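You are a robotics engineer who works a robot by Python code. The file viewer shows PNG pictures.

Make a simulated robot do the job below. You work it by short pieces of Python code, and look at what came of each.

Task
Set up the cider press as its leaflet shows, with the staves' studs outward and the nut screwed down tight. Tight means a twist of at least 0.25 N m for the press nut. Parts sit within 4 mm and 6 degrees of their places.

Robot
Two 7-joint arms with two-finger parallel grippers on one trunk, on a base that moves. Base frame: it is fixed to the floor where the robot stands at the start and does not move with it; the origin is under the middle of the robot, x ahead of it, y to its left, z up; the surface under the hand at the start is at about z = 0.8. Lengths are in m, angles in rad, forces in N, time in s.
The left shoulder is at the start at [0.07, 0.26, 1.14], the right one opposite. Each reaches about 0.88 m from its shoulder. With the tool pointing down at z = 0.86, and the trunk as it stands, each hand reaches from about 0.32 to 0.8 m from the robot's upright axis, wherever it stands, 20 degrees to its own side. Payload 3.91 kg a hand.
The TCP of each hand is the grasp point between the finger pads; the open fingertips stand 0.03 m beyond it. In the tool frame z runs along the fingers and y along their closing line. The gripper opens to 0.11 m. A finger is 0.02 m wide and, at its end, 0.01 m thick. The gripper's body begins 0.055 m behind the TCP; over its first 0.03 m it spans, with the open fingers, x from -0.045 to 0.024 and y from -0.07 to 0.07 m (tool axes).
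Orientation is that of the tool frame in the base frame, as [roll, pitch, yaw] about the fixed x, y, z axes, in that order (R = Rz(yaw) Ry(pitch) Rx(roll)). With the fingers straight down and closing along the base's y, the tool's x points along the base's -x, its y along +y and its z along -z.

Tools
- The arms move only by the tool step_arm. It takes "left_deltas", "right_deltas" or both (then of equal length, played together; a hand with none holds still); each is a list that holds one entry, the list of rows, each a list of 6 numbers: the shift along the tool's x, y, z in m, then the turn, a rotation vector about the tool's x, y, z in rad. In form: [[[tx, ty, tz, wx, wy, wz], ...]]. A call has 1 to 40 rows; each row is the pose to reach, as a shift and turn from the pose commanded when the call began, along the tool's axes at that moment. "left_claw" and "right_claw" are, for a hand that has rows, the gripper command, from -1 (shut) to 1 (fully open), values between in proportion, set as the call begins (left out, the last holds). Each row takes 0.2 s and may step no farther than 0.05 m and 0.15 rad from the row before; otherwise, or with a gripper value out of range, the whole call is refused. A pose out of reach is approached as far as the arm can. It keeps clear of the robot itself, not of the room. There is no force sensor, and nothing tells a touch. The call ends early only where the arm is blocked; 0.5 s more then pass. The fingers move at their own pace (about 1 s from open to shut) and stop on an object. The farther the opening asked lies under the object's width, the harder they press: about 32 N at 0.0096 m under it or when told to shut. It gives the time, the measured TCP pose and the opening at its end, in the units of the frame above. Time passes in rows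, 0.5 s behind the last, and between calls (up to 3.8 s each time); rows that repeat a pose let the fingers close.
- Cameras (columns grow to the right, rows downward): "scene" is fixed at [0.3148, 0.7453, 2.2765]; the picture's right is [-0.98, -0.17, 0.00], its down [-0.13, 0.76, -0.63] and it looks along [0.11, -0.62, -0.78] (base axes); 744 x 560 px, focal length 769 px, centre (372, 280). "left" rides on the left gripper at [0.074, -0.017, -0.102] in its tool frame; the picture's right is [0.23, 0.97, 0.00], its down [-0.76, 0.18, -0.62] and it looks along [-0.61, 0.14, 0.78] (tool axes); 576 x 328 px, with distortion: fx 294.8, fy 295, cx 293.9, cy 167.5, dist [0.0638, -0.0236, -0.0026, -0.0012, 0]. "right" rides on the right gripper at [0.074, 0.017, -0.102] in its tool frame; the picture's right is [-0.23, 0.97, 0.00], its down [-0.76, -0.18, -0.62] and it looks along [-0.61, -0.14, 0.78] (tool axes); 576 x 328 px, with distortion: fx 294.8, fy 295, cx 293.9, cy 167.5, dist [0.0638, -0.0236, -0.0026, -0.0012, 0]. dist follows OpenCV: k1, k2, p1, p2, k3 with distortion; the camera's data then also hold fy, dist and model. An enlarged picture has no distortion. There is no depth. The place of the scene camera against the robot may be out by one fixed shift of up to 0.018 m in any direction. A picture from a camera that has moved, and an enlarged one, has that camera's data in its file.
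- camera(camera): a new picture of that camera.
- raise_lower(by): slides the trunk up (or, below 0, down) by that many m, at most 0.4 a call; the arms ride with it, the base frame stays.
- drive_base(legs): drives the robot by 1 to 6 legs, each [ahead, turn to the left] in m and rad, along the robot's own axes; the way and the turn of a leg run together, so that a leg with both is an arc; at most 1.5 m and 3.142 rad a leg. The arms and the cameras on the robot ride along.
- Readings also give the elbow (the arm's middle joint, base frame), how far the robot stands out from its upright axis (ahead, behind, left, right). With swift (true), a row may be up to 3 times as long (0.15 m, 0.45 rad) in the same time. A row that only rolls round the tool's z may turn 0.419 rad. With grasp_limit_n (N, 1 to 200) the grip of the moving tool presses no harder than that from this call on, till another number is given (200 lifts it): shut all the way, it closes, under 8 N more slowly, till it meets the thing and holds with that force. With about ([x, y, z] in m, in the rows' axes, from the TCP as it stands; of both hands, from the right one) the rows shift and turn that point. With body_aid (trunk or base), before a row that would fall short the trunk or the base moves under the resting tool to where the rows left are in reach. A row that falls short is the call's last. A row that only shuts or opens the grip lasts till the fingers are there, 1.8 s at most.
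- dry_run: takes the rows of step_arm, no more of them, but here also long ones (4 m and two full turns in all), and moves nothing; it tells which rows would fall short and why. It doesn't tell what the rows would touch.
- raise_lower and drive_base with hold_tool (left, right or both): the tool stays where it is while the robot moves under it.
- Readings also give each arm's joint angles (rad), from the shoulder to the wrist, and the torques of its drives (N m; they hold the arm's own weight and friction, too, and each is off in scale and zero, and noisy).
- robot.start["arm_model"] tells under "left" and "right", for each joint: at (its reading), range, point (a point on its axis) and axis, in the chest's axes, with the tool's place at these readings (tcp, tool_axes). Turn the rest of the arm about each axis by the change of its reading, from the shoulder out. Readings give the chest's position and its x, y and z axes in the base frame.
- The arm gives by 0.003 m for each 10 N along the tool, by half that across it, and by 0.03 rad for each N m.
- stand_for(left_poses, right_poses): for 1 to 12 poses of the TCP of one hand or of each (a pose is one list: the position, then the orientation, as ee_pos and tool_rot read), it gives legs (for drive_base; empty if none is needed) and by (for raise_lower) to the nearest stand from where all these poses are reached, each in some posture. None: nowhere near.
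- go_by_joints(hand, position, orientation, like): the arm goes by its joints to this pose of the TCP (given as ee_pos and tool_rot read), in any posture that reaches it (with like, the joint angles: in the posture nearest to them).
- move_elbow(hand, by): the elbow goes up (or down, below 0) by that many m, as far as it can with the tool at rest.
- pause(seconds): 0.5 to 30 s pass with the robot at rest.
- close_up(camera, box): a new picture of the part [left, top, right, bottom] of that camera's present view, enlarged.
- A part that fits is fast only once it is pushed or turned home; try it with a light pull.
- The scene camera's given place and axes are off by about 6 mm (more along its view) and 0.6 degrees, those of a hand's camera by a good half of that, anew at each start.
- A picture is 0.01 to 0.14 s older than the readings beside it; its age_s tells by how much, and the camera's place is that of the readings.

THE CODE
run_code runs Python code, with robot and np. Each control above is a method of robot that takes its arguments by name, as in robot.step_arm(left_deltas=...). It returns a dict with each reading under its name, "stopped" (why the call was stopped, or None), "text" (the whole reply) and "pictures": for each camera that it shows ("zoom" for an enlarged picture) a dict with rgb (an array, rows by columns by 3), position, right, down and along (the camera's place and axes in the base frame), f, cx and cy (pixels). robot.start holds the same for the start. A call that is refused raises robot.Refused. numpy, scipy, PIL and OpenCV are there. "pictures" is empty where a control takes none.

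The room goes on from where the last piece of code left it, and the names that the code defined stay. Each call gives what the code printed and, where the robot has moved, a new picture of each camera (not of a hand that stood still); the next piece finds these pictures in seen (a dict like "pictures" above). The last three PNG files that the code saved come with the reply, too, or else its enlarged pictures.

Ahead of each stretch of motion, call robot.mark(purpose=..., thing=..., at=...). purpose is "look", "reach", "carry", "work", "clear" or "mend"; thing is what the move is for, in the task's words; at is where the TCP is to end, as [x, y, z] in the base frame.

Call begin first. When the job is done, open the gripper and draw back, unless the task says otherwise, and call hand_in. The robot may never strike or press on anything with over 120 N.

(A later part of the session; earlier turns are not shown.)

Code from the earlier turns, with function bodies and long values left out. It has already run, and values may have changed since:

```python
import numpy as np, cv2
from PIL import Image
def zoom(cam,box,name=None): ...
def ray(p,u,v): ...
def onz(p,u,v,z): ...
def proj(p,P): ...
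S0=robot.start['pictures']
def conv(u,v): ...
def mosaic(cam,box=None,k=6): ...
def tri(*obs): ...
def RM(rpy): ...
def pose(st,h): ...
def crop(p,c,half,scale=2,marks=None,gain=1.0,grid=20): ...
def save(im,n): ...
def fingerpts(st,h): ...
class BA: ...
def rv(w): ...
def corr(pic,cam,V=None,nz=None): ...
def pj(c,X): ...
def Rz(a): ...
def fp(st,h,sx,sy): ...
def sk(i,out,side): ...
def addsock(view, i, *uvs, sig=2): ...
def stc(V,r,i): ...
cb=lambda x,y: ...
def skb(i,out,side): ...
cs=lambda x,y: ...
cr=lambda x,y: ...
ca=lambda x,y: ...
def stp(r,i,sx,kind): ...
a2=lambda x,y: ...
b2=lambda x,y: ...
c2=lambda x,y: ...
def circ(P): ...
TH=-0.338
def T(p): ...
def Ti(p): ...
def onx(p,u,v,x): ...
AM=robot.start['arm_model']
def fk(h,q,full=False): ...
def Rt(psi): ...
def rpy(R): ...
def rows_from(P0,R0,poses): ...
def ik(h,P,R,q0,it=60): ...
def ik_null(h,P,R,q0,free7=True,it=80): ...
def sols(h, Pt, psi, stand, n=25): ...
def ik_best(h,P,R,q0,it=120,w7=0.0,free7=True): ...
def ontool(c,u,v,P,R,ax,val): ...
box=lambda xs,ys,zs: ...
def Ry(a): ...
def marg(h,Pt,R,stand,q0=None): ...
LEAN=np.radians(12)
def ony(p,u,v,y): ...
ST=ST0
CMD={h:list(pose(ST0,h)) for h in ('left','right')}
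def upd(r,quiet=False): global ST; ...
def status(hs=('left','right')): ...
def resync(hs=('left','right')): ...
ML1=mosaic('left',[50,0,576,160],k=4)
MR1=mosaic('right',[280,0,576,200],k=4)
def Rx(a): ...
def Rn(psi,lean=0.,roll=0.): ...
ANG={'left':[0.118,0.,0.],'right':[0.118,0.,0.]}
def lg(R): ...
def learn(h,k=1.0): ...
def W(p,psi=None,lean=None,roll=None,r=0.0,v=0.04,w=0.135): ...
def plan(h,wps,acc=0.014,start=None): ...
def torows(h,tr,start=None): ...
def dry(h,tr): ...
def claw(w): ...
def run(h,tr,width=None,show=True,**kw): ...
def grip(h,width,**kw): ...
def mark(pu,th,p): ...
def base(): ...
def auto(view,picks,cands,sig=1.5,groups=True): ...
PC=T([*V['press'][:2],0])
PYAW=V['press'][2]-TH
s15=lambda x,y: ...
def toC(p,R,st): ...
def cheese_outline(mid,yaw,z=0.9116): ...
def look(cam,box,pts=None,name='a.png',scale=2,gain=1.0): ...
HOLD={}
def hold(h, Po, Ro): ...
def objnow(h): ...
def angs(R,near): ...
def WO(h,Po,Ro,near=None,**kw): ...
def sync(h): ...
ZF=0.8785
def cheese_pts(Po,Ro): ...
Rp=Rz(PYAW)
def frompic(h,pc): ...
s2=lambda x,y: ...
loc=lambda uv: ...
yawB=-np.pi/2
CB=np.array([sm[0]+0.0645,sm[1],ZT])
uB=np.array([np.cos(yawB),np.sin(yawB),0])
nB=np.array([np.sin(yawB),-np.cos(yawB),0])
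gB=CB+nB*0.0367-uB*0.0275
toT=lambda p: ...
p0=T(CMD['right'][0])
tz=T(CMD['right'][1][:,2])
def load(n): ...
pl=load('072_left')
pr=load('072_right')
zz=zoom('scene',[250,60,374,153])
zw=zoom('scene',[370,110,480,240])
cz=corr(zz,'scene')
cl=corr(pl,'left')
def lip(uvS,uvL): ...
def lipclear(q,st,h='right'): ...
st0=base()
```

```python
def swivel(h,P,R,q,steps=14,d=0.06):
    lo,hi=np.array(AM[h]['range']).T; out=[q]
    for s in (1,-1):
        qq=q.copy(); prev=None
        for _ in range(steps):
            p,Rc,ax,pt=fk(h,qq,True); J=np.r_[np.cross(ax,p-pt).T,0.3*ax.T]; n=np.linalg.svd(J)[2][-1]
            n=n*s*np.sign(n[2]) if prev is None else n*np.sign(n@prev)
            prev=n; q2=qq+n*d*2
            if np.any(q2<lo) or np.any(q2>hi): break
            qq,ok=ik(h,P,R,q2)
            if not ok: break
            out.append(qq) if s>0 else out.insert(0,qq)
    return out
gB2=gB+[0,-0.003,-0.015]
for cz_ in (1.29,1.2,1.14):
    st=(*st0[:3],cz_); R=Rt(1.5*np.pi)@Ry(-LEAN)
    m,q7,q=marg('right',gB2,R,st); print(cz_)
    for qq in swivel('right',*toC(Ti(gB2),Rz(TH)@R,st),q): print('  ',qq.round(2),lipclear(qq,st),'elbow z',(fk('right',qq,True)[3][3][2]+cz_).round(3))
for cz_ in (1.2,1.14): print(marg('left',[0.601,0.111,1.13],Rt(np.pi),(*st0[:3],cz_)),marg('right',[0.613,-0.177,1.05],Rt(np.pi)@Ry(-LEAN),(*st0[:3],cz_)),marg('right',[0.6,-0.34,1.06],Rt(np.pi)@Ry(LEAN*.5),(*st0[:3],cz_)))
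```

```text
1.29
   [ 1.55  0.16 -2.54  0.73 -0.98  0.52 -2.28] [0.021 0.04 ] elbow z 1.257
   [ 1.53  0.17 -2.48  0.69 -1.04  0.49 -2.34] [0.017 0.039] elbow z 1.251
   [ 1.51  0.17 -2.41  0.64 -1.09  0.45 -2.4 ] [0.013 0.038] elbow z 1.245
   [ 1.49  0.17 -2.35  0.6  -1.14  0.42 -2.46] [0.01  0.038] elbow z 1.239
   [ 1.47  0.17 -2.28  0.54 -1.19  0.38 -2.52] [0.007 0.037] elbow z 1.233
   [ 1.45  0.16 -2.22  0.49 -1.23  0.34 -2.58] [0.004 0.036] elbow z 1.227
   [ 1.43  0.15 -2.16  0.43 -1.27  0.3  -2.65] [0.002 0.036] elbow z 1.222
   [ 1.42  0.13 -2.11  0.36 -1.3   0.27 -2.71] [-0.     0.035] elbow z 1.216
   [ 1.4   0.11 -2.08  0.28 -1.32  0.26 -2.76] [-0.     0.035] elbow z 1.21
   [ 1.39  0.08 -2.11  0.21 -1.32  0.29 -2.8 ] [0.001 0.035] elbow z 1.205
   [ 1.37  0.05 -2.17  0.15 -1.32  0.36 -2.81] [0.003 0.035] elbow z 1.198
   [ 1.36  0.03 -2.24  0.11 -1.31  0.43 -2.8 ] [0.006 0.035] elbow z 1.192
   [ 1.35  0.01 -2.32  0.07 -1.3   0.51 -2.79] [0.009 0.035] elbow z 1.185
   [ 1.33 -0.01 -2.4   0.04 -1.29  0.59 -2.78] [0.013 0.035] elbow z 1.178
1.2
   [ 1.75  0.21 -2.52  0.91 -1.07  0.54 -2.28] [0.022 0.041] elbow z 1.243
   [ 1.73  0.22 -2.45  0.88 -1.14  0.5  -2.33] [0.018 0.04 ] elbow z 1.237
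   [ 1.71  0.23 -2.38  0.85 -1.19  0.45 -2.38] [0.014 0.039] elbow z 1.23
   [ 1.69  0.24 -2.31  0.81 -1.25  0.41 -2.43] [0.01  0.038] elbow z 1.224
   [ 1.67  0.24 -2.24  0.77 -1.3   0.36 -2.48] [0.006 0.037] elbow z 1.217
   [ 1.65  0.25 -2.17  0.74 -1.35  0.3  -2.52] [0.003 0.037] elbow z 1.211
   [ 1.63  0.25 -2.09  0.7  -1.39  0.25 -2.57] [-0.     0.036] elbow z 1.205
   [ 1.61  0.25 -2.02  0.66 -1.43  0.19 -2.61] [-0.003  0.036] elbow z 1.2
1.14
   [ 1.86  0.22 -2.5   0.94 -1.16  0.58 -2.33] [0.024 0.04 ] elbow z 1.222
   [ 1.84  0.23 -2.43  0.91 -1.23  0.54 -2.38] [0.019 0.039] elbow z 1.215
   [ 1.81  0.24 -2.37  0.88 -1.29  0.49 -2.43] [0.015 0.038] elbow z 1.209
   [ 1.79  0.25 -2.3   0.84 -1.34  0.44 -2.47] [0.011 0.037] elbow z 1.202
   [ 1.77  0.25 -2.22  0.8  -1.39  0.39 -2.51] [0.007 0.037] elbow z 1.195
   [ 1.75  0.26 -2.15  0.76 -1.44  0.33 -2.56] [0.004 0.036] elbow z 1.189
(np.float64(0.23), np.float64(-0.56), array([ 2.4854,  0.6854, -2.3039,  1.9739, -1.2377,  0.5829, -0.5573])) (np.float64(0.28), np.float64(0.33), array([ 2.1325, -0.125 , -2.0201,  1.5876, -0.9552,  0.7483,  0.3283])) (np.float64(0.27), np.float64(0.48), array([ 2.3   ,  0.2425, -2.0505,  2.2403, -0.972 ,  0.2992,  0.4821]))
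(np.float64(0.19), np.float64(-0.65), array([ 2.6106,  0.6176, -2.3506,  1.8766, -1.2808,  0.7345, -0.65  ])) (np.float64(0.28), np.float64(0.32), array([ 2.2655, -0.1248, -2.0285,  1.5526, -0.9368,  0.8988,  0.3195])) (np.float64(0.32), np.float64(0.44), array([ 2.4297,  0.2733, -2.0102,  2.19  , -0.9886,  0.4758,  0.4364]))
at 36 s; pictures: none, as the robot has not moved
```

```python
gB=CB+nB*0.0367-uB*0.0275; gB[2]=0.897
pre=np.array([0.855,-0.452,0.900])
wps=[W(p0-tz*0.06,r=0.02,v=0.013),W([0.60,-0.34,1.06],np.pi*1.08,LEAN*0.6,0,r=0.04,v=0.035),W([0.78,-0.435,0.935],1.5*np.pi,-LEAN,0,r=0.04,v=0.035),W(pre,v=0.016)]
tr=plan('right',wps,acc=0.01); print(len(tr),dry('right',tr))
mark('clear','pomace half',T(tr[4][0])); 
k=5
mark('reach','pomace half',pre); run('right',tr,width=0.075)
print(lipclear(np.array(ST['right_joint angles']),base()))
def cheeseB(): return cheese_pts(CB,Rz(yawB))
z,c=look('right',[100,0,450,200],cheeseB(),scale=2.5,gain=1.3)
```

```text
23 every row is in reach
23 rows
right T [ 0.8547 -0.4513  0.8987] err mm [-0.   0.7 -1.3] mrad [ 0.2 -0.7 -6.7] w 0.0749 q [ 1.54  0.1  -2.31  0.77 -1.16  0.35 -2.25] tau [20.86, 0.38, 3.73, -2.18, -0.16, -0.19, -0.06]
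t 40.7 base [0.0751, -0.3144, -0.222] chest [0.0766, -0.3132, 1.2879]
[0.026 0.058]
at 41 s; pictures: scene, right, a.png
```

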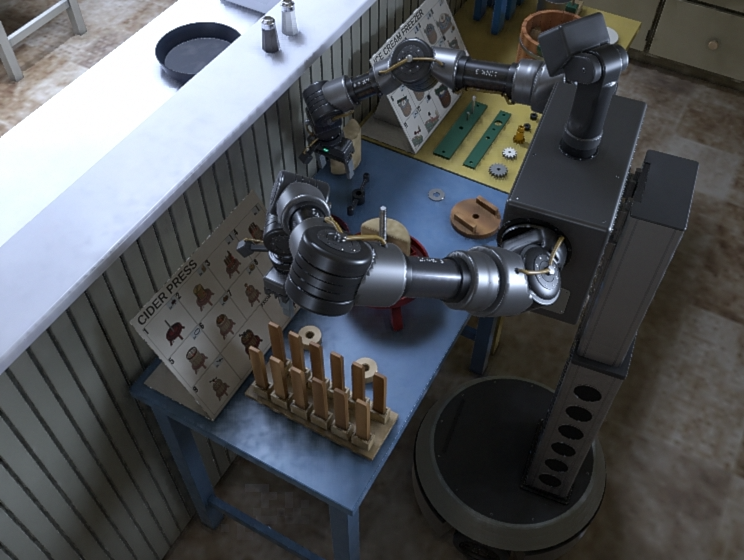

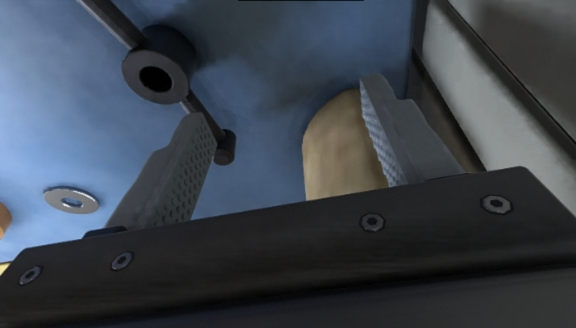

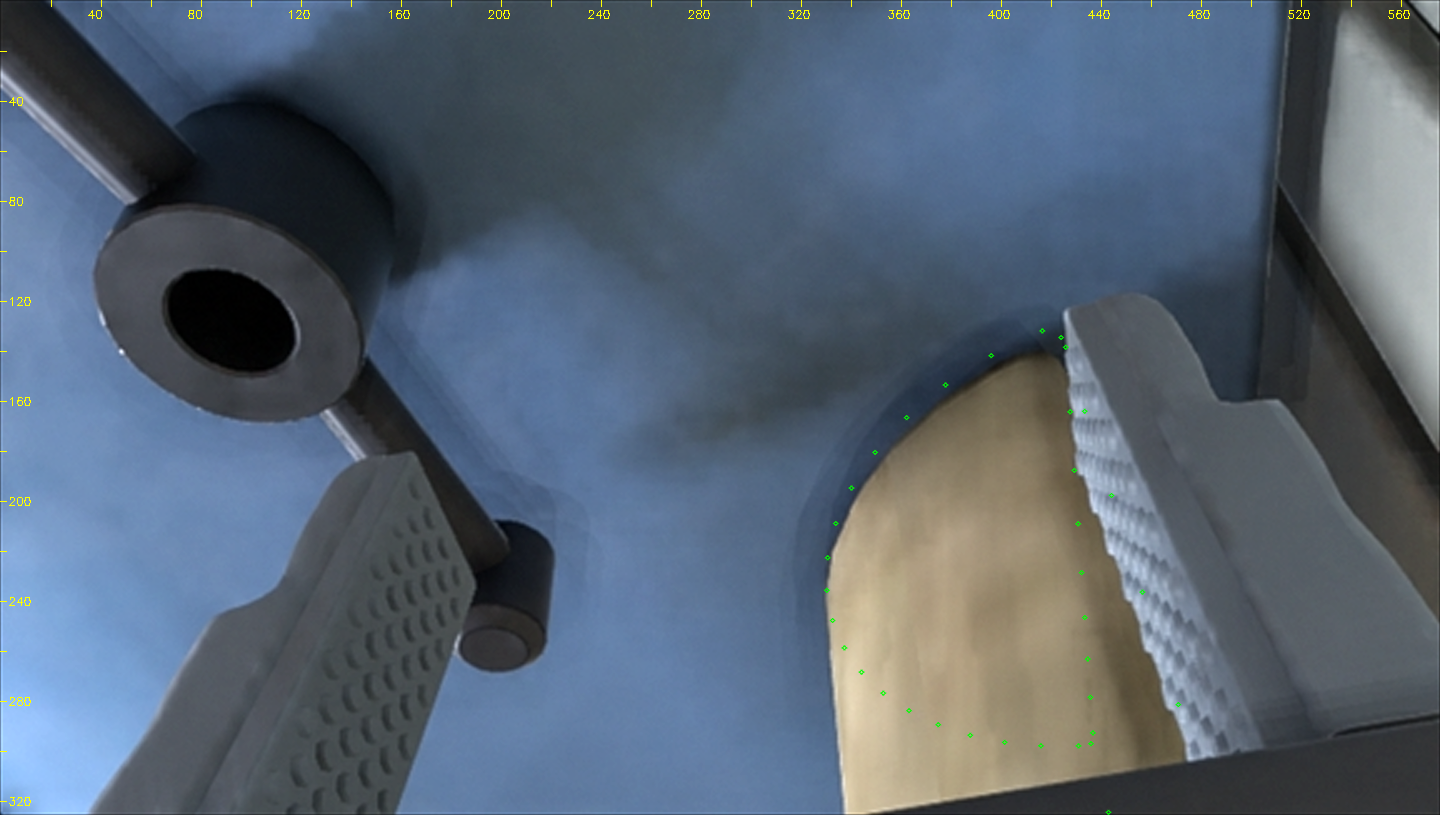

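```python
mark('reach','pomace half',gB)
r=upd(robot.move_elbow(hand='right',by=0.018)); status(('right',)); print(lipclear(np.array(ST['right_joint angles']),base()))
q,ok=ik('right',*toC(Ti(gB),Rn(1.5*np.pi,-LEAN),base()),np.array(ST['right_joint angles'])); print(q.round(2),ok,lipclear(q,base()))
zz=zoom('scene',[270,60,394,183]); save(np.clip(zz['rgb']*1.4,0,255).astype(np.uint8),'b.png')
```

```text
right T [ 0.8562 -0.4515  0.8995] err mm [ 1.3  0.  -0.5] mrad [ 0.2 -0.7 -6.7] w 0.0749 q [ 1.57  0.08 -2.44  0.83 -1.05  0.44 -2.15] tau [20.73, 0.5, 3.11, -2.49, -0.4, -0.19, -0.1]
t 41.6 base [0.0751, -0.3144, -0.222] chest [0.0766, -0.3133, 1.2892]
[0.034 0.06 ]
[ 1.55  0.16 -2.53  0.72 -0.99  0.52 -2.29] True [0.021 0.041]
at 42 s; pictures: scene, b.png
```

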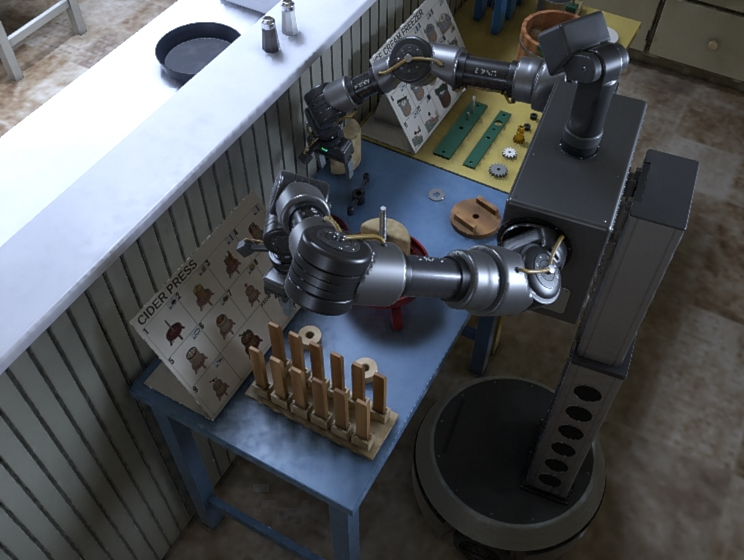

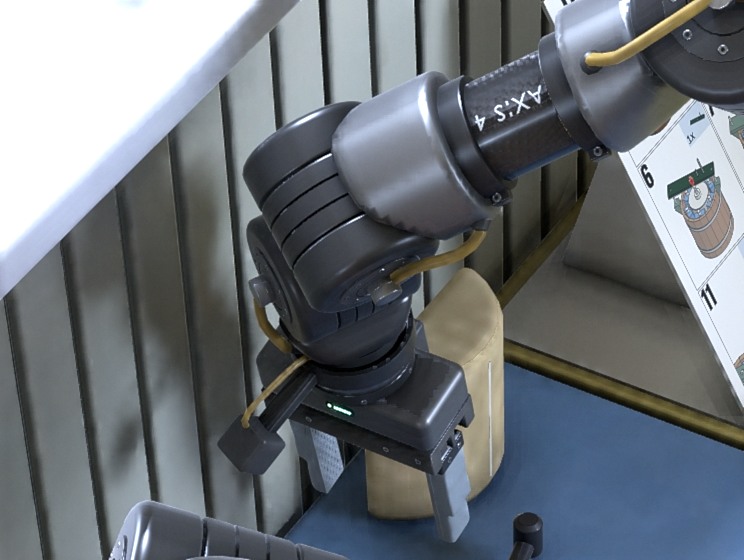

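```python
gB[1]-=0.001
sync('right')
tr=plan('right',[W([gB[0],-0.462,gB[2]],1.5*np.pi,-LEAN,0,r=0.008,v=0.01),W(gB,v=0.012)],acc=0.006); print(len(tr),dry('right',tr))
mark('reach','pomace half',gB); run('right',tr); print(lipclear(np.array(ST['right_joint angles']),base()))
z,c=look('right',[100,0,450,200],cheeseB(),scale=2.5,gain=1.3)
z2,c2_=look('scene',[290,80,414,200],cheeseB(),'b.png',scale=1.5,gain=1.4)
```

```text
10 every row is in reach
10 rows
right T [ 0.8775 -0.5325  0.8972] err mm [0.7 1.2 0.2] mrad [ 0.8 -1.9  1.5] w 0.0749 q [ 1.51  0.19 -2.36  0.65 -1.12  0.41 -2.43] tau [21.03, 0.19, 2.78, -2.57, -0.17, -0.15, -0.07]
t 43.9 base [0.0751, -0.3144, -0.222] chest [0.0769, -0.3142, 1.2881]
[0.012 0.04 ]
at 44 s; pictures: scene, right, a.png, b.png
```

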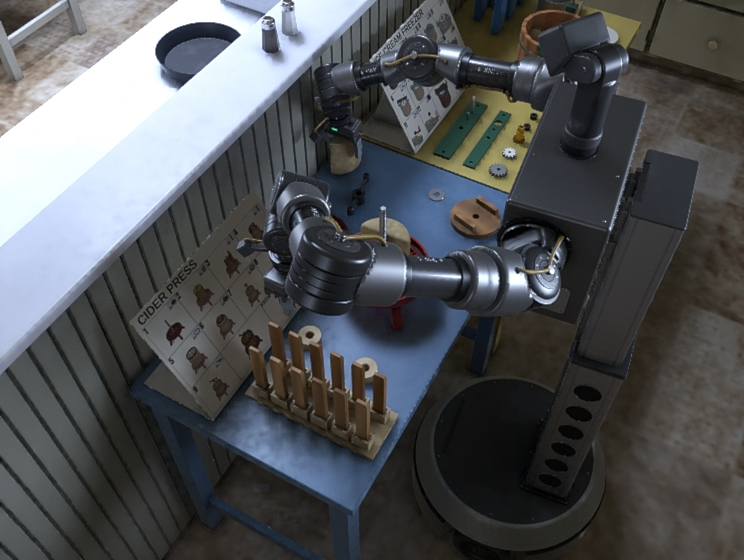

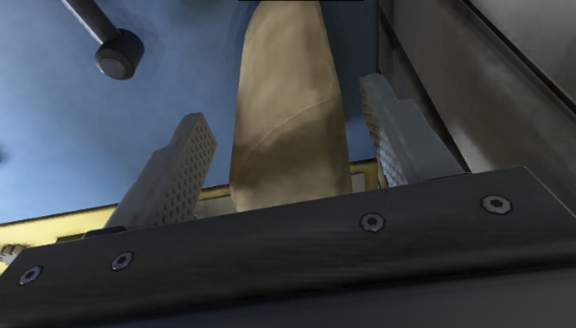

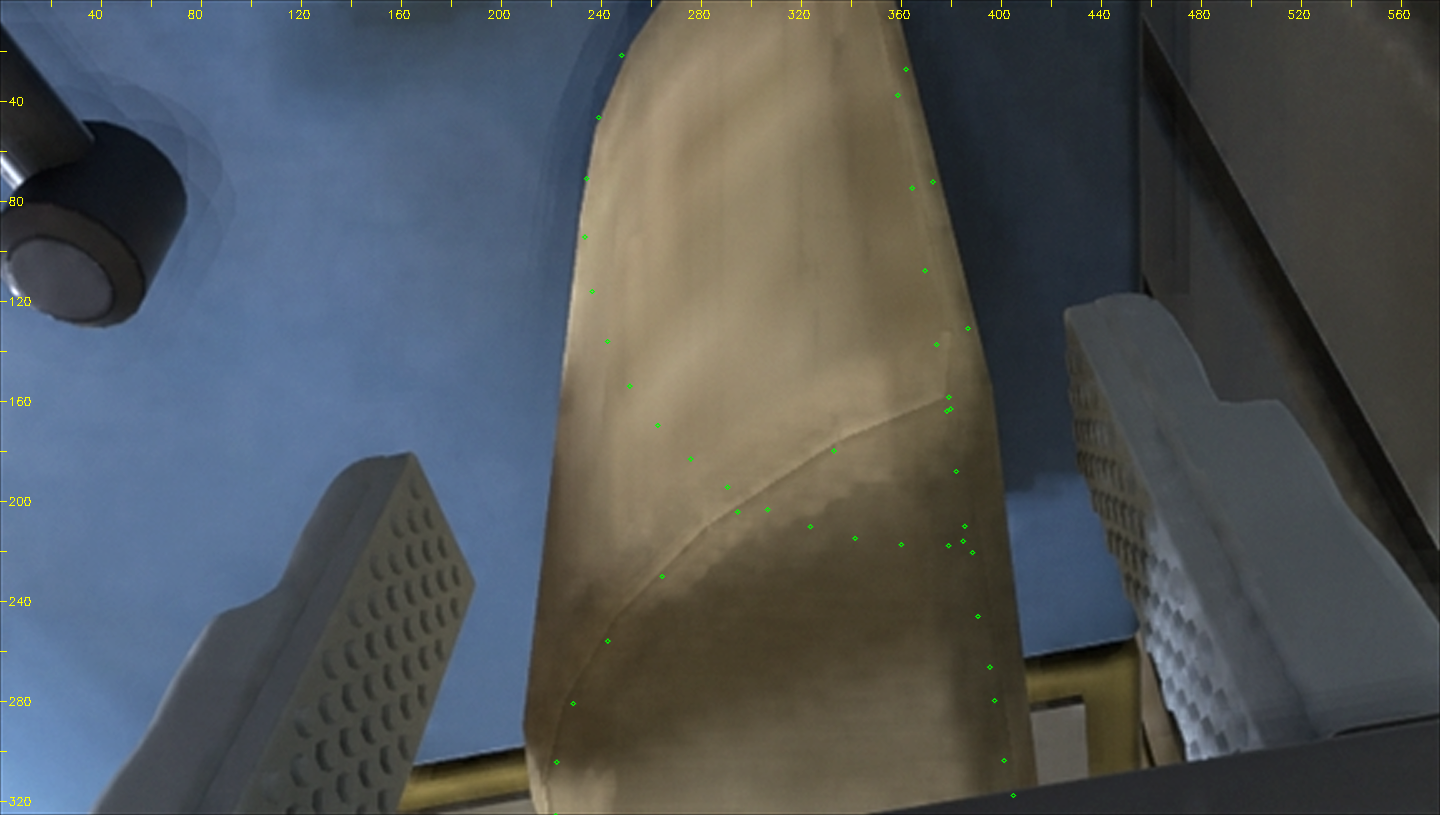

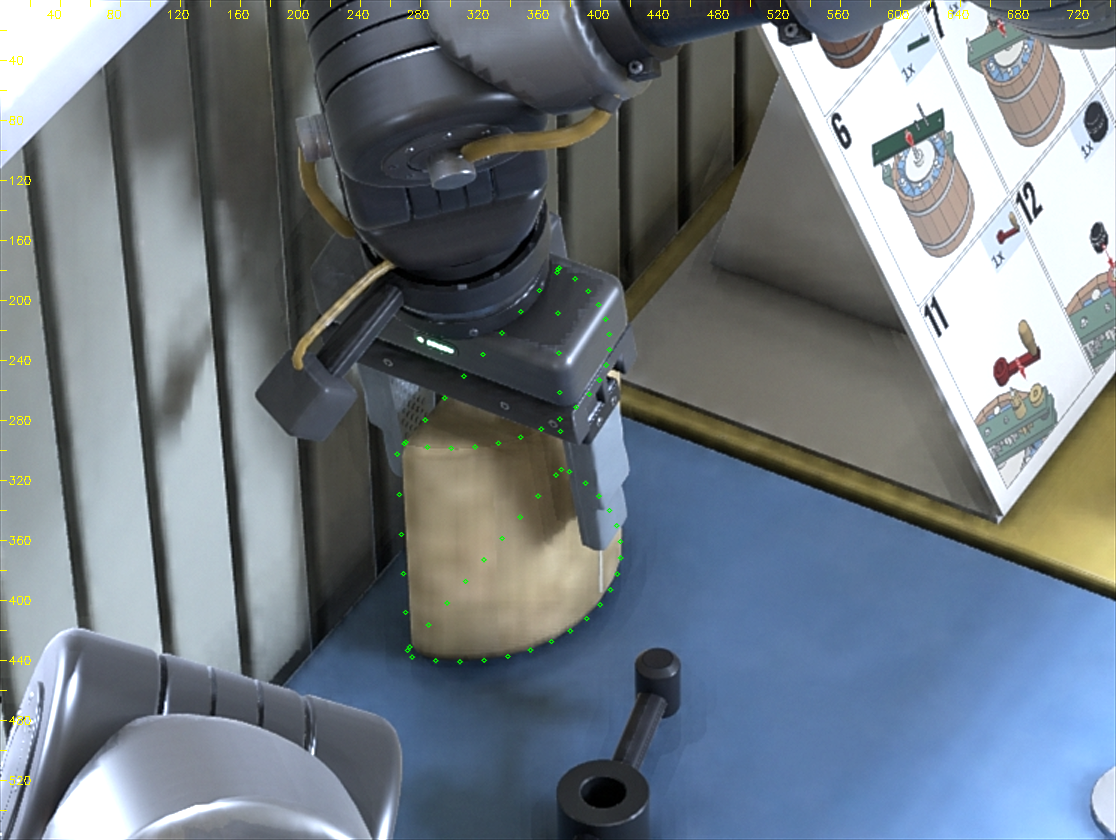

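```python
_pose0=pose
def sense(h,verbose=False):
    P,R=_pose0(ST,h); pc=robot.camera(camera=h)['pictures'][h]; P2,R2=frompic(h,pc)
    if verbose: print('pic-reading',(T(P2-P)*1000).round(1),(T(lg(R2@R.T))*1000).round(1))
    return (P+P2)/2,rv(0.5*lg(R2@R.T))@R
def hold(h,Po,Ro):
    P,R=sense(h,True); HOLD[h]=(R.T@(Ti(Po)-P),R.T@Rz(TH)@Ro)
def objnow(h):
    P,R=sense(h); return T(P+R@HOLD[h][0]),Rz(TH).T@R@HOLD[h][1]
def sync(h):
    CMD[h]=list(sense(h)); ANG[h]=list(angs(CMD[h][1],ANG[h][0]))
grip('right',0.035)
z,c=look('right',[150,0,420,214],cheeseB(),scale=2.5,gain=1.5)
CB2=CB+[0,0.0005,0]
hold('right',CB2,Rz(yawB)); sync('right')
RpB=Rz(PYAW-np.pi); nPB=RpB@[0,-1,0]
wps=[WO('right',CB2+[-0.004,0,0.008],Rz(yawB),r=0.005,v=0.01),WO('right',CB2+[-0.05,0.02,0.05],Rz(yawB),r=0.02,v=0.02),WO('right',[0.79,-0.42,0.93],Rz(yawB-0.25),r=0.04,v=0.035),
 WO('right',[0.745,-0.19,0.935],Rz(-np.pi+0.1),near=np.pi,r=0.04,v=0.035),WO('right',PC+nPB*0.025+[0.05,0,0.93],RpB,near=np.pi,r=0.02,v=0.025),WO('right',PC+nPB*0.014+[0,0,0.922],RpB,near=np.pi,v=0.018)]
tr=plan('right',wps,acc=0.008); print(len(tr),dry('right',tr))
q=np.array(ST['right_joint angles']); st=base()
for p,R,a in tr:
    q,ok=ik('right',*toC(p,R,st),q); Pc=T(p+R@HOLD['right'][0]); print(T(p).round(3),np.round(a,2),Pc.round(3),lipclear(q,st),ok)
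```

```text
1 rows
right T [ 0.8775 -0.5325  0.897 ] err mm [0.7 1.2 0. ] mrad [ 0.8 -1.9  1.5] w 0.053 q [ 1.51  0.18 -2.36  0.65 -1.12  0.41 -2.43] tau [21.18, 0.47, 2.72, -2.41, -0.02, -0.25, -0.07]
t 44.7 base [0.0751, -0.3144, -0.222] chest [0.0768, -0.3142, 1.2882]
pic-reading [ 0.5 -0.4 -1.1] [-0.9  2.6  1.5]
26 every row is in reach
[ 0.876 -0.533  0.9  ] [ 4.71 -0.21 -0.  ] [ 0.912 -0.56   0.804] [0.011 0.038] True
[ 0.869 -0.531  0.909] [ 4.71 -0.21 -0.  ] [ 0.905 -0.558  0.813] [0.007 0.039] True
[ 0.856 -0.525  0.921] [ 4.71 -0.21 -0.  ] [ 0.892 -0.552  0.825] [0.006 0.042] True
[ 0.842 -0.519  0.933] [ 4.71 -0.21 -0.  ] [ 0.878 -0.546  0.838] [0.006 0.047] True
[ 0.827 -0.508  0.948] [ 4.7  -0.21 -0.  ] [ 0.863 -0.536  0.852] [0.007 0.05 ] True
[ 0.813 -0.485  0.964] [ 4.66 -0.21 -0.  ] [ 0.848 -0.514  0.868] [0.006 0.052] True
[ 0.8   -0.458  0.98 ] [ 4.61 -0.21 -0.  ] [ 0.833 -0.489  0.885] [0.005 0.052] True
[ 0.786 -0.431  0.997] [ 4.56 -0.21 -0.  ] [ 0.817 -0.464  0.901] [0.004 0.053] True
[ 0.772 -0.404  1.013] [ 4.5  -0.21 -0.  ] [ 0.802 -0.438  0.917] [0.004 0.054] True
[ 0.764 -0.373  1.023] [ 4.39 -0.21 -0.  ] [ 0.79  -0.41   0.928] [0.003 0.051] True
[ 0.763 -0.345  1.026] [ 4.26 -0.21 -0.  ] [ 0.783 -0.385  0.931] [0.001 0.046] True
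[ 0.763 -0.319  1.027] [ 4.12 -0.21 -0.  ] [ 0.778 -0.362  0.931] [-0.001  0.041] True
[ 0.764 -0.294  1.027] [ 3.99 -0.21 -0.  ] [ 0.773 -0.338  0.932] [-0.002  0.035] True
[ 0.765 -0.268  1.028] [ 3.86 -0.21 -0.  ] [ 0.768 -0.314  0.932] [-0.002  0.03 ] True
[ 0.766 -0.243  1.028] [ 3.72 -0.21 -0.  ] [ 0.763 -0.288  0.933] [0.002 0.025] True
[ 0.766 -0.217  1.029] [ 3.59 -0.21 -0.  ] [ 0.758 -0.262  0.934] [0.014 0.021] True
[ 0.767 -0.192  1.03 ] [ 3.46 -0.21 -0.  ] [ 0.753 -0.235  0.934] [0.024 0.019] False
[ 0.763 -0.167  1.03 ] [ 3.32 -0.21 -0.  ] [ 0.742 -0.208  0.934] [0.026 0.021] False
[ 0.739 -0.152  1.029] [ 3.23 -0.21 -0.  ] [ 0.715 -0.19   0.934] [0.044 0.046] False
[ 0.714 -0.151  1.028] [ 3.21 -0.21 -0.  ] [ 0.689 -0.189  0.932] [0.058 0.07 ] True
[ 0.689 -0.15   1.027] [ 3.2  -0.21 -0.  ] [ 0.664 -0.188  0.931] [0.066 0.092] True
[ 0.664 -0.151  1.025] [ 3.18 -0.21 -0.  ] [ 0.639 -0.188  0.93 ] [0.077 0.111] True
[ 0.643 -0.154  1.023] [ 3.18 -0.21 -0.  ] [ 0.617 -0.191  0.927] [0.089 0.128] True
[ 0.626 -0.158  1.02 ] [ 3.18 -0.21 -0.  ] [ 0.6   -0.195  0.924] [0.099 0.142] True
[ 0.614 -0.16   1.018] [ 3.18 -0.21 -0.  ] [ 0.589 -0.198  0.923] [0.106 0.151] True
[ 0.611 -0.161  1.017] [ 3.18 -0.21 -0.  ] [ 0.585 -0.198  0.922] [0.108 0.154] True
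at 45 s; pictures: scene, right, a.png
```

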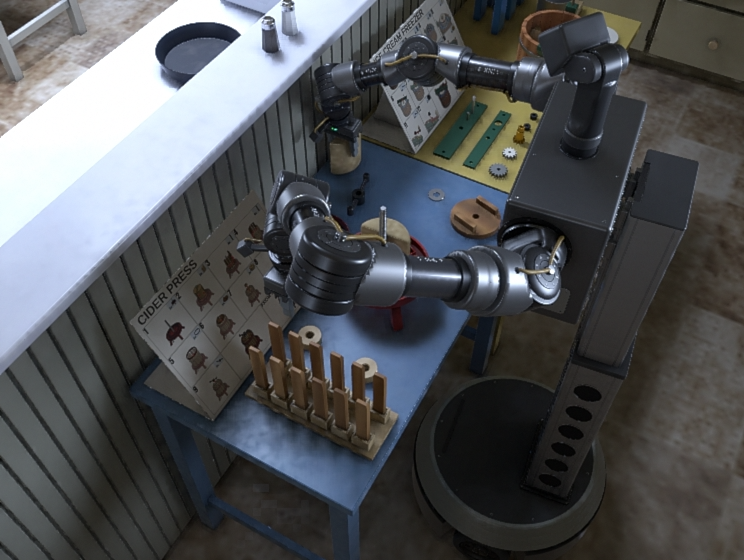

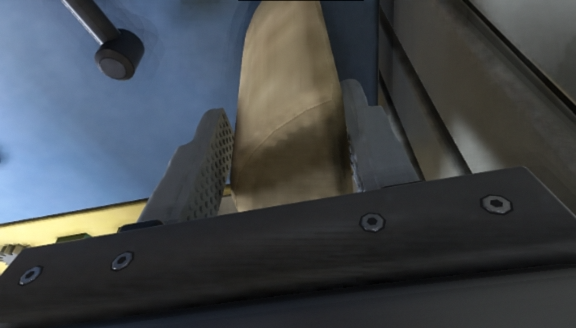

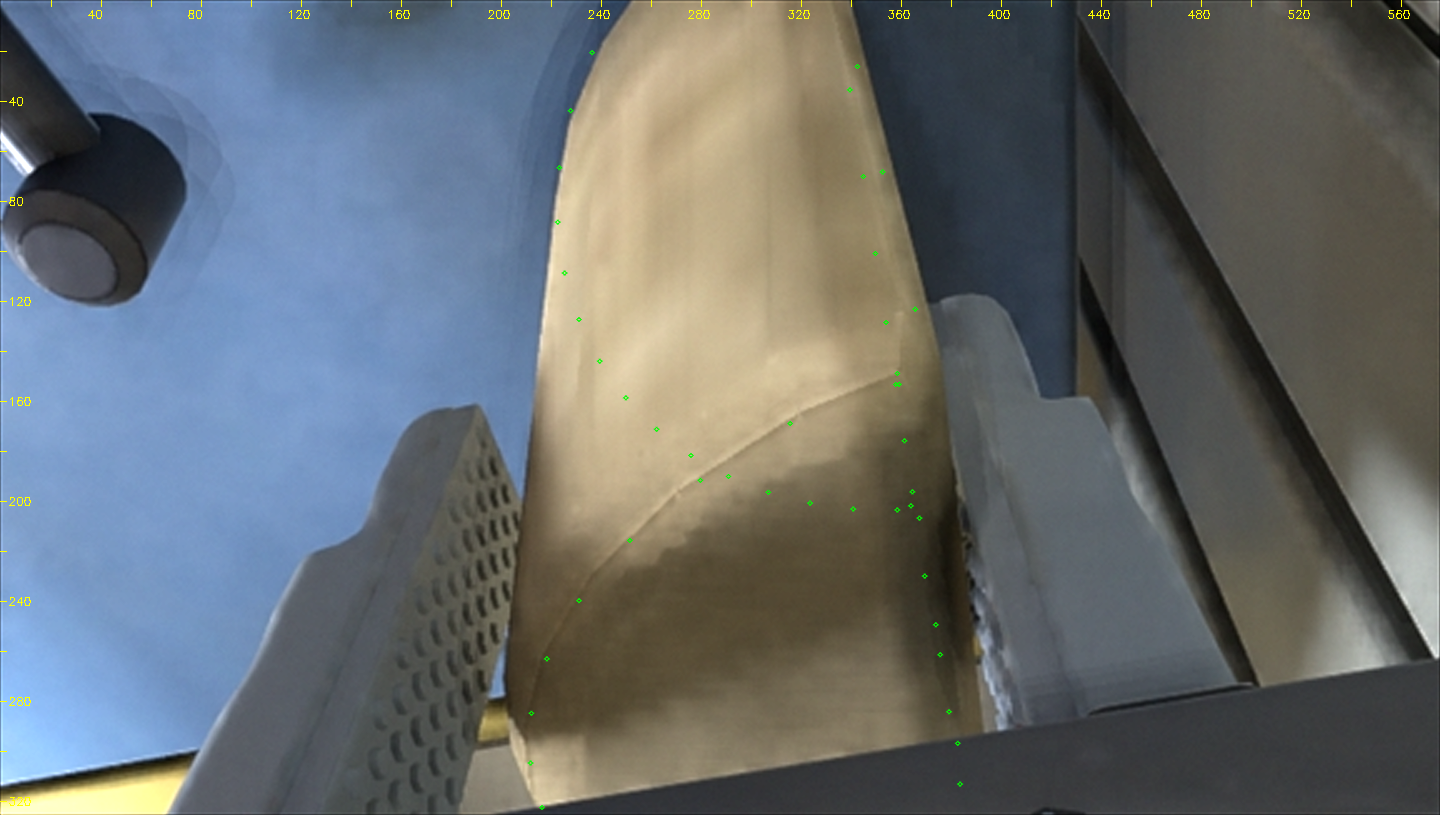

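```python
wps=[WO('right',CB2+[-0.006,0,0.007],Rz(yawB),r=0.005,v=0.01),WO('right',CB2+[-0.07,0.02,0.035],Rz(yawB),r=0.03,v=0.022),WO('right',[0.69,-0.41,1.04],Rz(yawB-0.6),r=0.05,v=0.04),
 WO('right',[0.63,-0.31,1.125],Rz(-np.pi+0.35),near=np.pi,r=0.04,v=0.035),WO('right',PC+nPB*0.025+[0,0,1.125],RpB,near=np.pi,r=0.018,v=0.03),WO('right',PC+nPB*0.02+[0,0,1.0],RpB,near=np.pi,v=0.025)]
tr=plan('right',wps,acc=0.009); print(len(tr),dry('right',tr))
q=np.array(ST['right_joint angles']); st=base()
for p,R,a in tr:
    q,ok=ik('right',*toC(p,R,st),q); Pc=T(p+R@HOLD['right'][0]); pt=fk('right',q,True)[3]; print(T(p).round(3),np.round(a,2),Pc.round(3),lipclear(q,st),toT(pt[4]).round(3),ok)
```

```text
26 every row is in reach
[ 0.875 -0.533  0.9  ] [ 4.71 -0.21 -0.  ] [ 0.911 -0.56   0.804] [0.011 0.039] [ 0.854 -0.456  1.151] True
[ 0.864 -0.53   0.907] [ 4.71 -0.21 -0.  ] [ 0.9   -0.557  0.811] [0.011 0.044] [ 0.847 -0.458  1.161] True
[ 0.845 -0.524  0.915] [ 4.71 -0.21 -0.  ] [ 0.882 -0.552  0.82 ] [0.015 0.055] [ 0.832 -0.458  1.172] True
[ 0.826 -0.518  0.924] [ 4.71 -0.21 -0.  ] [ 0.862 -0.545  0.829] [0.021 0.066] [ 0.815 -0.455  1.183] True
[ 0.803 -0.506  0.941] [ 4.68 -0.21 -0.  ] [ 0.839 -0.534  0.845] [0.025 0.075] [ 0.797 -0.446  1.201] True
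[ 0.784 -0.487  0.968] [ 4.61 -0.21 -0.  ] [ 0.817 -0.518  0.872] [0.02  0.073] [ 0.781 -0.427  1.228] True
[ 0.765 -0.466  0.997] [ 4.52 -0.21 -0.  ] [ 0.796 -0.5    0.901] [0.016 0.069] [ 0.765 -0.407  1.257] True
[ 0.747 -0.446  1.025] [ 4.44 -0.21 -0.  ] [ 0.774 -0.482  0.93 ] [0.012 0.066] [ 0.747 -0.388  1.285] True
[ 0.728 -0.425  1.054] [ 4.35 -0.21 -0.  ] [ 0.753 -0.463  0.959] [0.011 0.063] [ 0.727 -0.369  1.313] True
[ 0.71  -0.405  1.083] [ 4.27 -0.21 -0.  ] [ 0.731 -0.445  0.987] [0.011 0.059] [ 0.706 -0.351  1.341] True
[ 0.691 -0.384  1.112] [ 4.18 -0.21 -0.  ] [ 0.709 -0.426  1.016] [0.011 0.051] [ 0.686 -0.334  1.369] True
[ 0.676 -0.36   1.139] [ 4.06 -0.21 -0.  ] [ 0.688 -0.403  1.044] [0.009 0.042] [ 0.669 -0.315  1.395] True
[ 0.666 -0.337  1.161] [ 3.93 -0.21 -0.  ] [ 0.672 -0.381  1.066] [0.005 0.033] [ 0.659 -0.297  1.416] True
[ 0.659 -0.315  1.18 ] [ 3.79 -0.21 -0.  ] [ 0.659 -0.36   1.084] [0.    0.025] [ 0.653 -0.281  1.433] True
[ 0.652 -0.293  1.198] [ 3.66 -0.21 -0.  ] [ 0.646 -0.338  1.103] [-0.004  0.017] [ 0.646 -0.265  1.45 ] True
[ 0.643 -0.266  1.213] [ 3.52 -0.21 -0.  ] [ 0.632 -0.31   1.118] [-0.005  0.013] [ 0.638 -0.246  1.464] True
[ 0.634 -0.234  1.22 ] [ 3.41 -0.21 -0.  ] [ 0.617 -0.276  1.125] [-0.002  0.015] [ 0.629 -0.22   1.471] True
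[ 0.626 -0.205  1.22 ] [ 3.33 -0.21 -0.  ] [ 0.606 -0.246  1.125] [0.003 0.021] [ 0.622 -0.196  1.471] True
[ 0.618 -0.176  1.22 ] [ 3.25 -0.21 -0.  ] [ 0.595 -0.215  1.125] [0.009 0.027] [ 0.614 -0.172  1.471] True
[ 0.611 -0.152  1.211] [ 3.18 -0.21 -0.  ] [ 0.585 -0.189  1.115] [0.018 0.038] [ 0.609 -0.152  1.462] True
[ 0.61  -0.152  1.185] [ 3.18 -0.21 -0.  ] [ 0.585 -0.189  1.09 ] [0.028 0.053] [ 0.612 -0.154  1.439] True
[ 0.61  -0.153  1.161] [ 3.18 -0.21 -0.  ] [ 0.585 -0.19   1.065] [0.038 0.067] [ 0.616 -0.156  1.416] True
[ 0.61  -0.154  1.136] [ 3.18 -0.21 -0.  ] [ 0.585 -0.191  1.04 ] [0.048 0.082] [ 0.62  -0.158  1.393] True
[ 0.61  -0.154  1.113] [ 3.18 -0.21 -0.  ] [ 0.585 -0.192  1.018] [0.058 0.096] [ 0.623 -0.159  1.372] True
[ 0.611 -0.155  1.1  ] [ 3.18 -0.21 -0.  ] [ 0.585 -0.192  1.005] [0.064 0.104] [ 0.625 -0.159  1.359] True
[ 0.611 -0.155  1.095] [ 3.18 -0.21 -0.  ] [ 0.585 -0.192  1.   ] [0.066 0.107] [ 0.626 -0.159  1.355] True
at 45 s; pictures: scene
```

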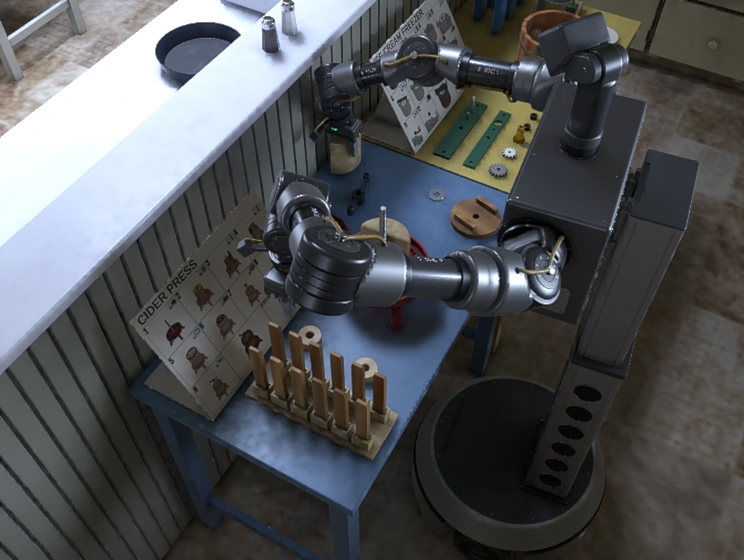

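```python
wps=[WO('right',CB2+[-0.005,0,0.006],Rz(yawB),r=0.004,v=0.01),WO('right',CB2+[-0.031,0,0.02],Rz(yawB),r=0.012,v=0.015),WO('right',CB2+[-0.052,0.003,0.068],Rz(yawB),r=0.02,v=0.022),WO('right',[0.70,-0.42,1.03],Rz(yawB-0.6),r=0.05,v=0.04),
 WO('right',[0.63,-0.31,1.125],Rz(-np.pi+0.35),near=np.pi,r=0.04,v=0.035),WO('right',PC+nPB*0.026+[0,0,1.125],RpB,near=np.pi,r=0.018,v=0.03),WO('right',PC+nPB*0.014+[0,0,0.922],RpB,near=np.pi,v=0.025)]
tr=plan('right',wps,acc=0.009); print(len(tr),dry('right',tr))
mark('carry','pomace half',wps[-1]['p']); run('right',tr)
print(objnow('right'))
z,c=look('right',[150,0,420,214],cheese_pts(*objnow('right')),scale=2.5,gain=1.2)
z2,c2_=look('scene',[320,170,444,290],cheese_pts(*objnow('right')),'b.png',scale=1.5,gain=1.3)
z3_,c3_=look('left',[440,0,576,180],cheese_pts(*objnow('right')),'c.png',scale=2,gain=1.2)
```

```text
30 every row is in reach
30 rows
right T [ 0.6094 -0.1638  1.0192] err mm [-2.1 -2.   1.8] mrad [-2.1  4.4  2.4] w 0.053 q [ 1.82 -0.17 -1.98  1.51 -1.1   0.48  0.2 ] tau [17.79, 3.67, 9.75, -1.49, 0.24, 0.51, -0.06]
t 51.3 base [0.0751, -0.3144, -0.222] chest [0.0774, -0.3139, 1.2877]
(array([ 0.5837, -0.2009,  0.9236]), array([[-0.9992,  0.0389,  0.0033],
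       [-0.0388, -0.9992,  0.0032],
       [ 0.0034,  0.0031,  1.    ]]))
at 51 s; pictures: scene, right, a.png, b.png, c.png
```

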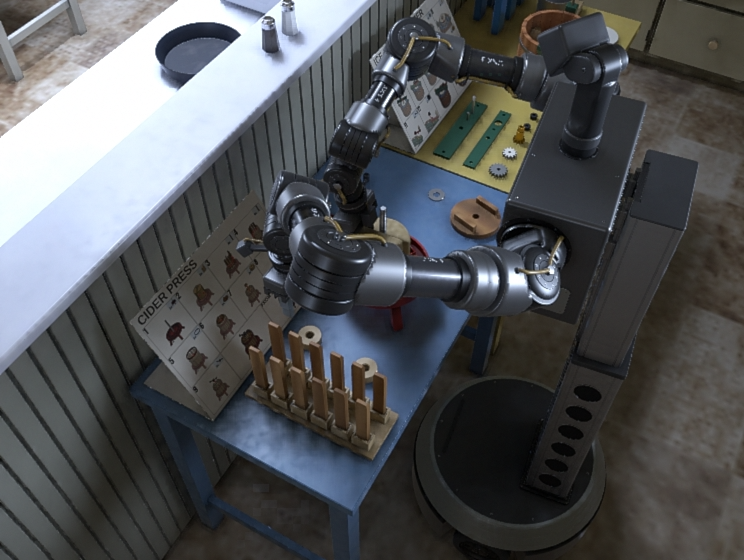

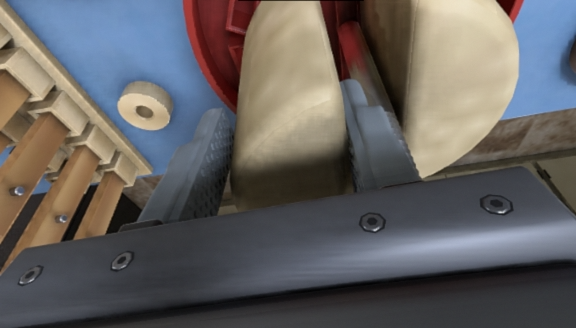

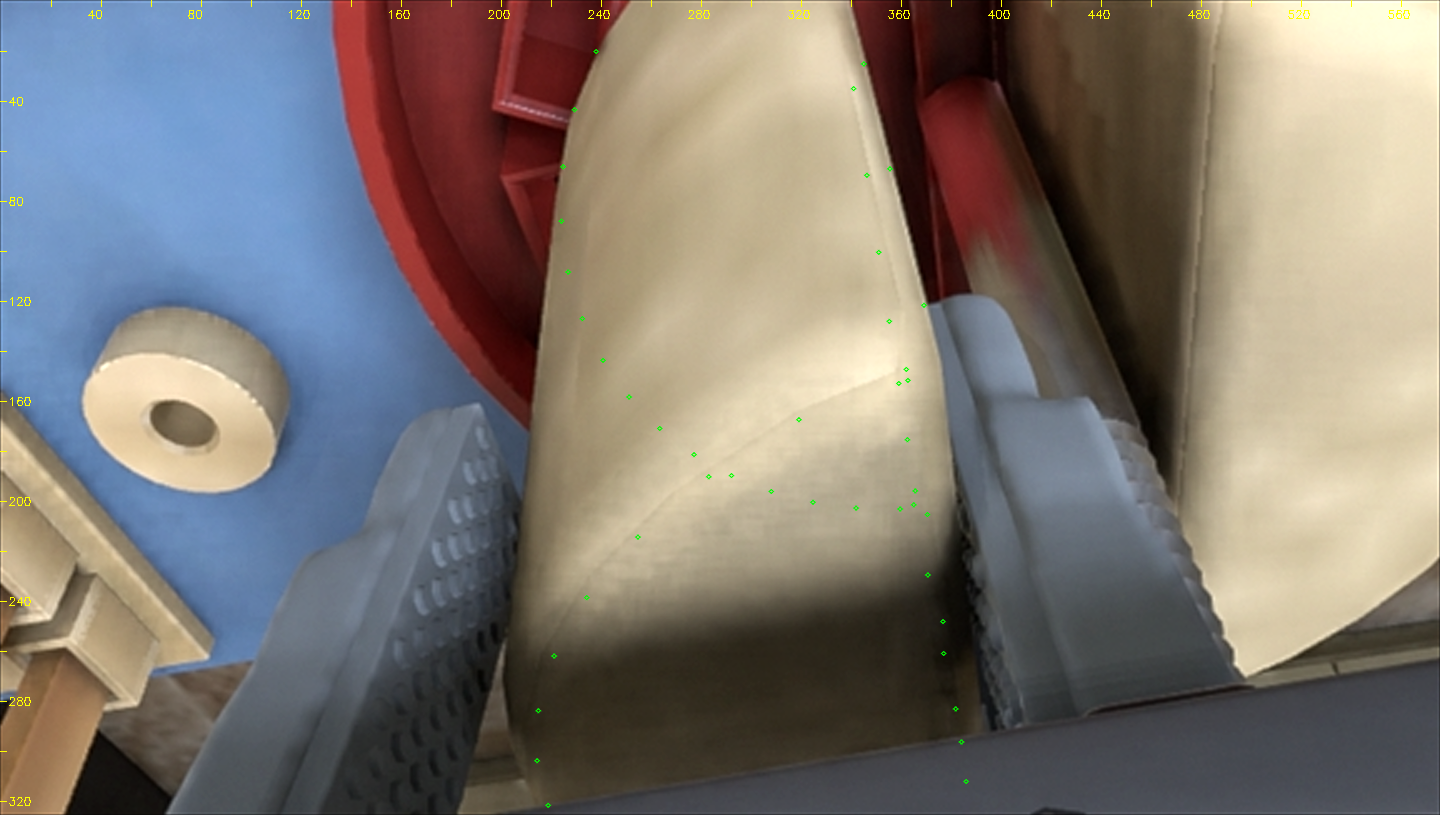

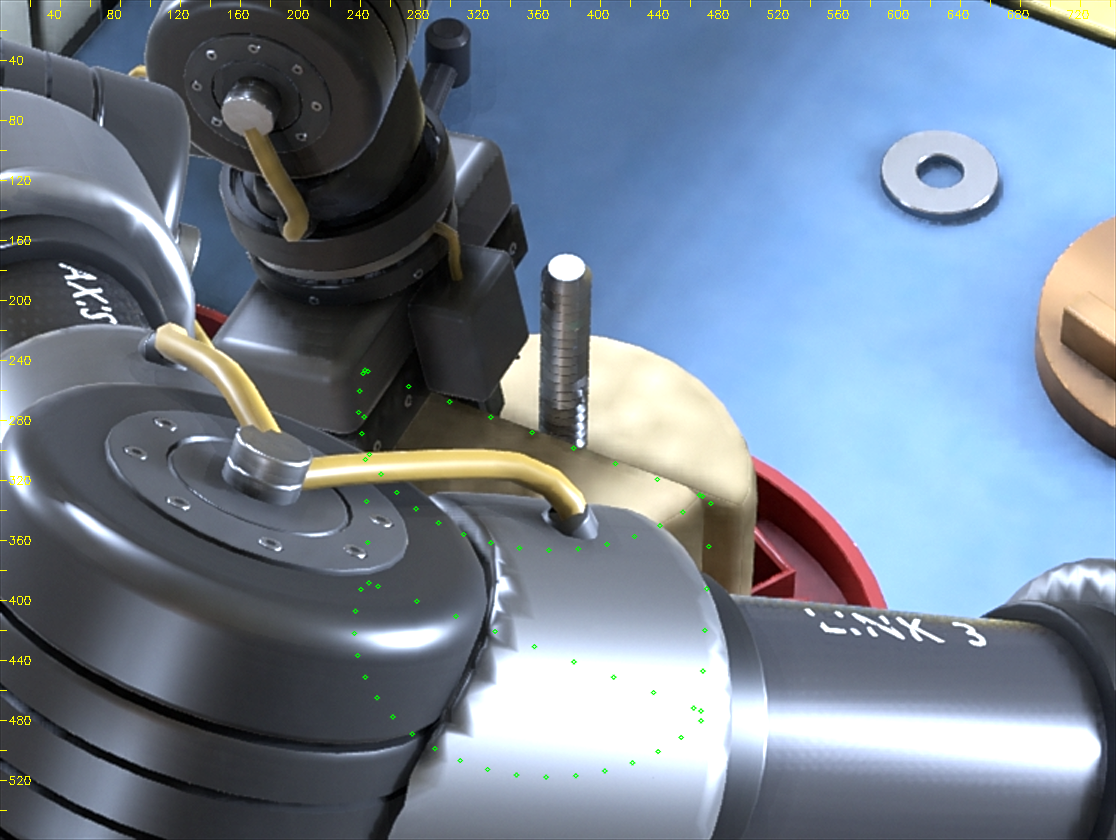

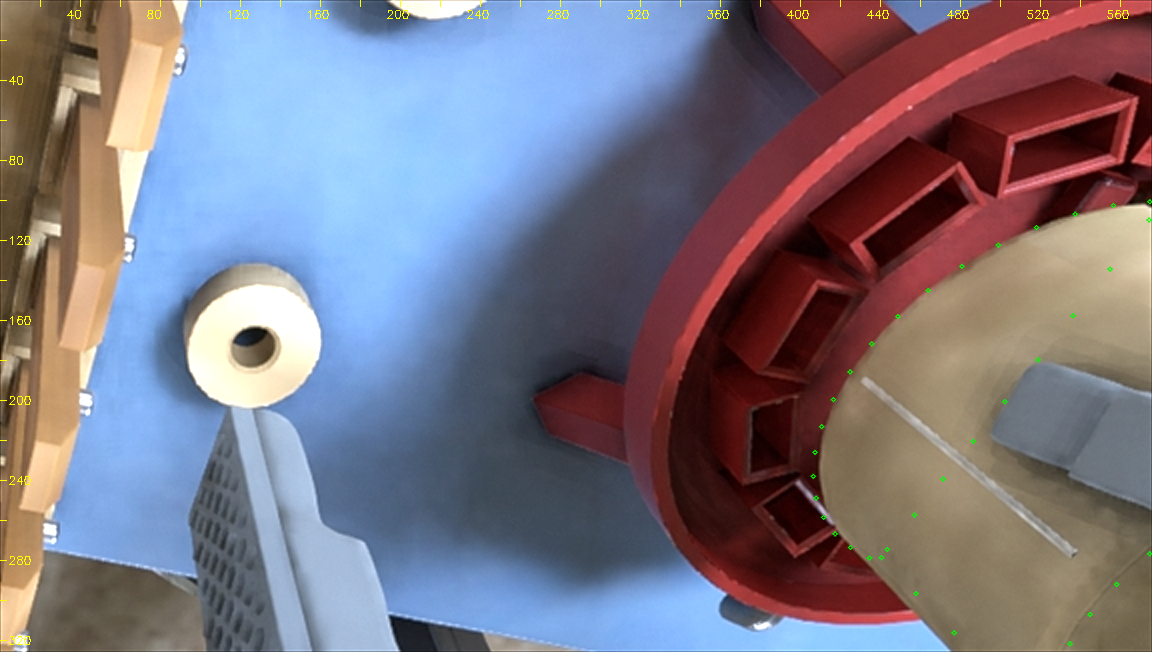

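```python
sync('right')
wps=[WO('right',PC+[-0.0003,0,0.916],RpB,r=0.004,v=0.008),WO('right',PC+[-0.0003,0,ZF+0.0003],RpB,v=0.008)]
tr=plan('right',wps,acc=0.005)
mark('carry','pomace half',wps[-1]['p']); run('right',tr)
print(objnow('right'))
both=np.r_[cheese_pts(PC+[0,0,ZF],RpB),cheese_pts(PC+[0,0,ZF],Rp)[:28]]
z,c=look('right',[200,0,540,200],both,scale=2.5,gain=1.2)
z3_,c3_=look('left',[440,0,576,180],both,'c.png',scale=2,gain=1.2)
```

```text
8 rows
right T [ 0.6093 -0.1729  0.9746] err mm [-0.8  2.6  0.4] mrad [ 1.6  2.2 -2.5] w 0.053 q [ 1.73 -0.15 -2.02  1.51 -1.07  0.39  0.19] tau [18.0, 2.65, 9.8, -0.57, 0.17, 0.5, -0.06]
t 54.1 base [0.0751, -0.3144, -0.222] chest [0.0774, -0.3141, 1.2876]
(array([ 0.5833, -0.2102,  0.8792]), array([[-0.9994,  0.0345,  0.0036],
       [-0.0345, -0.9994, -0.0001],
       [ 0.0035, -0.0002,  1.    ]]))
at 54 s; pictures: scene, right, a.png, c.png
```

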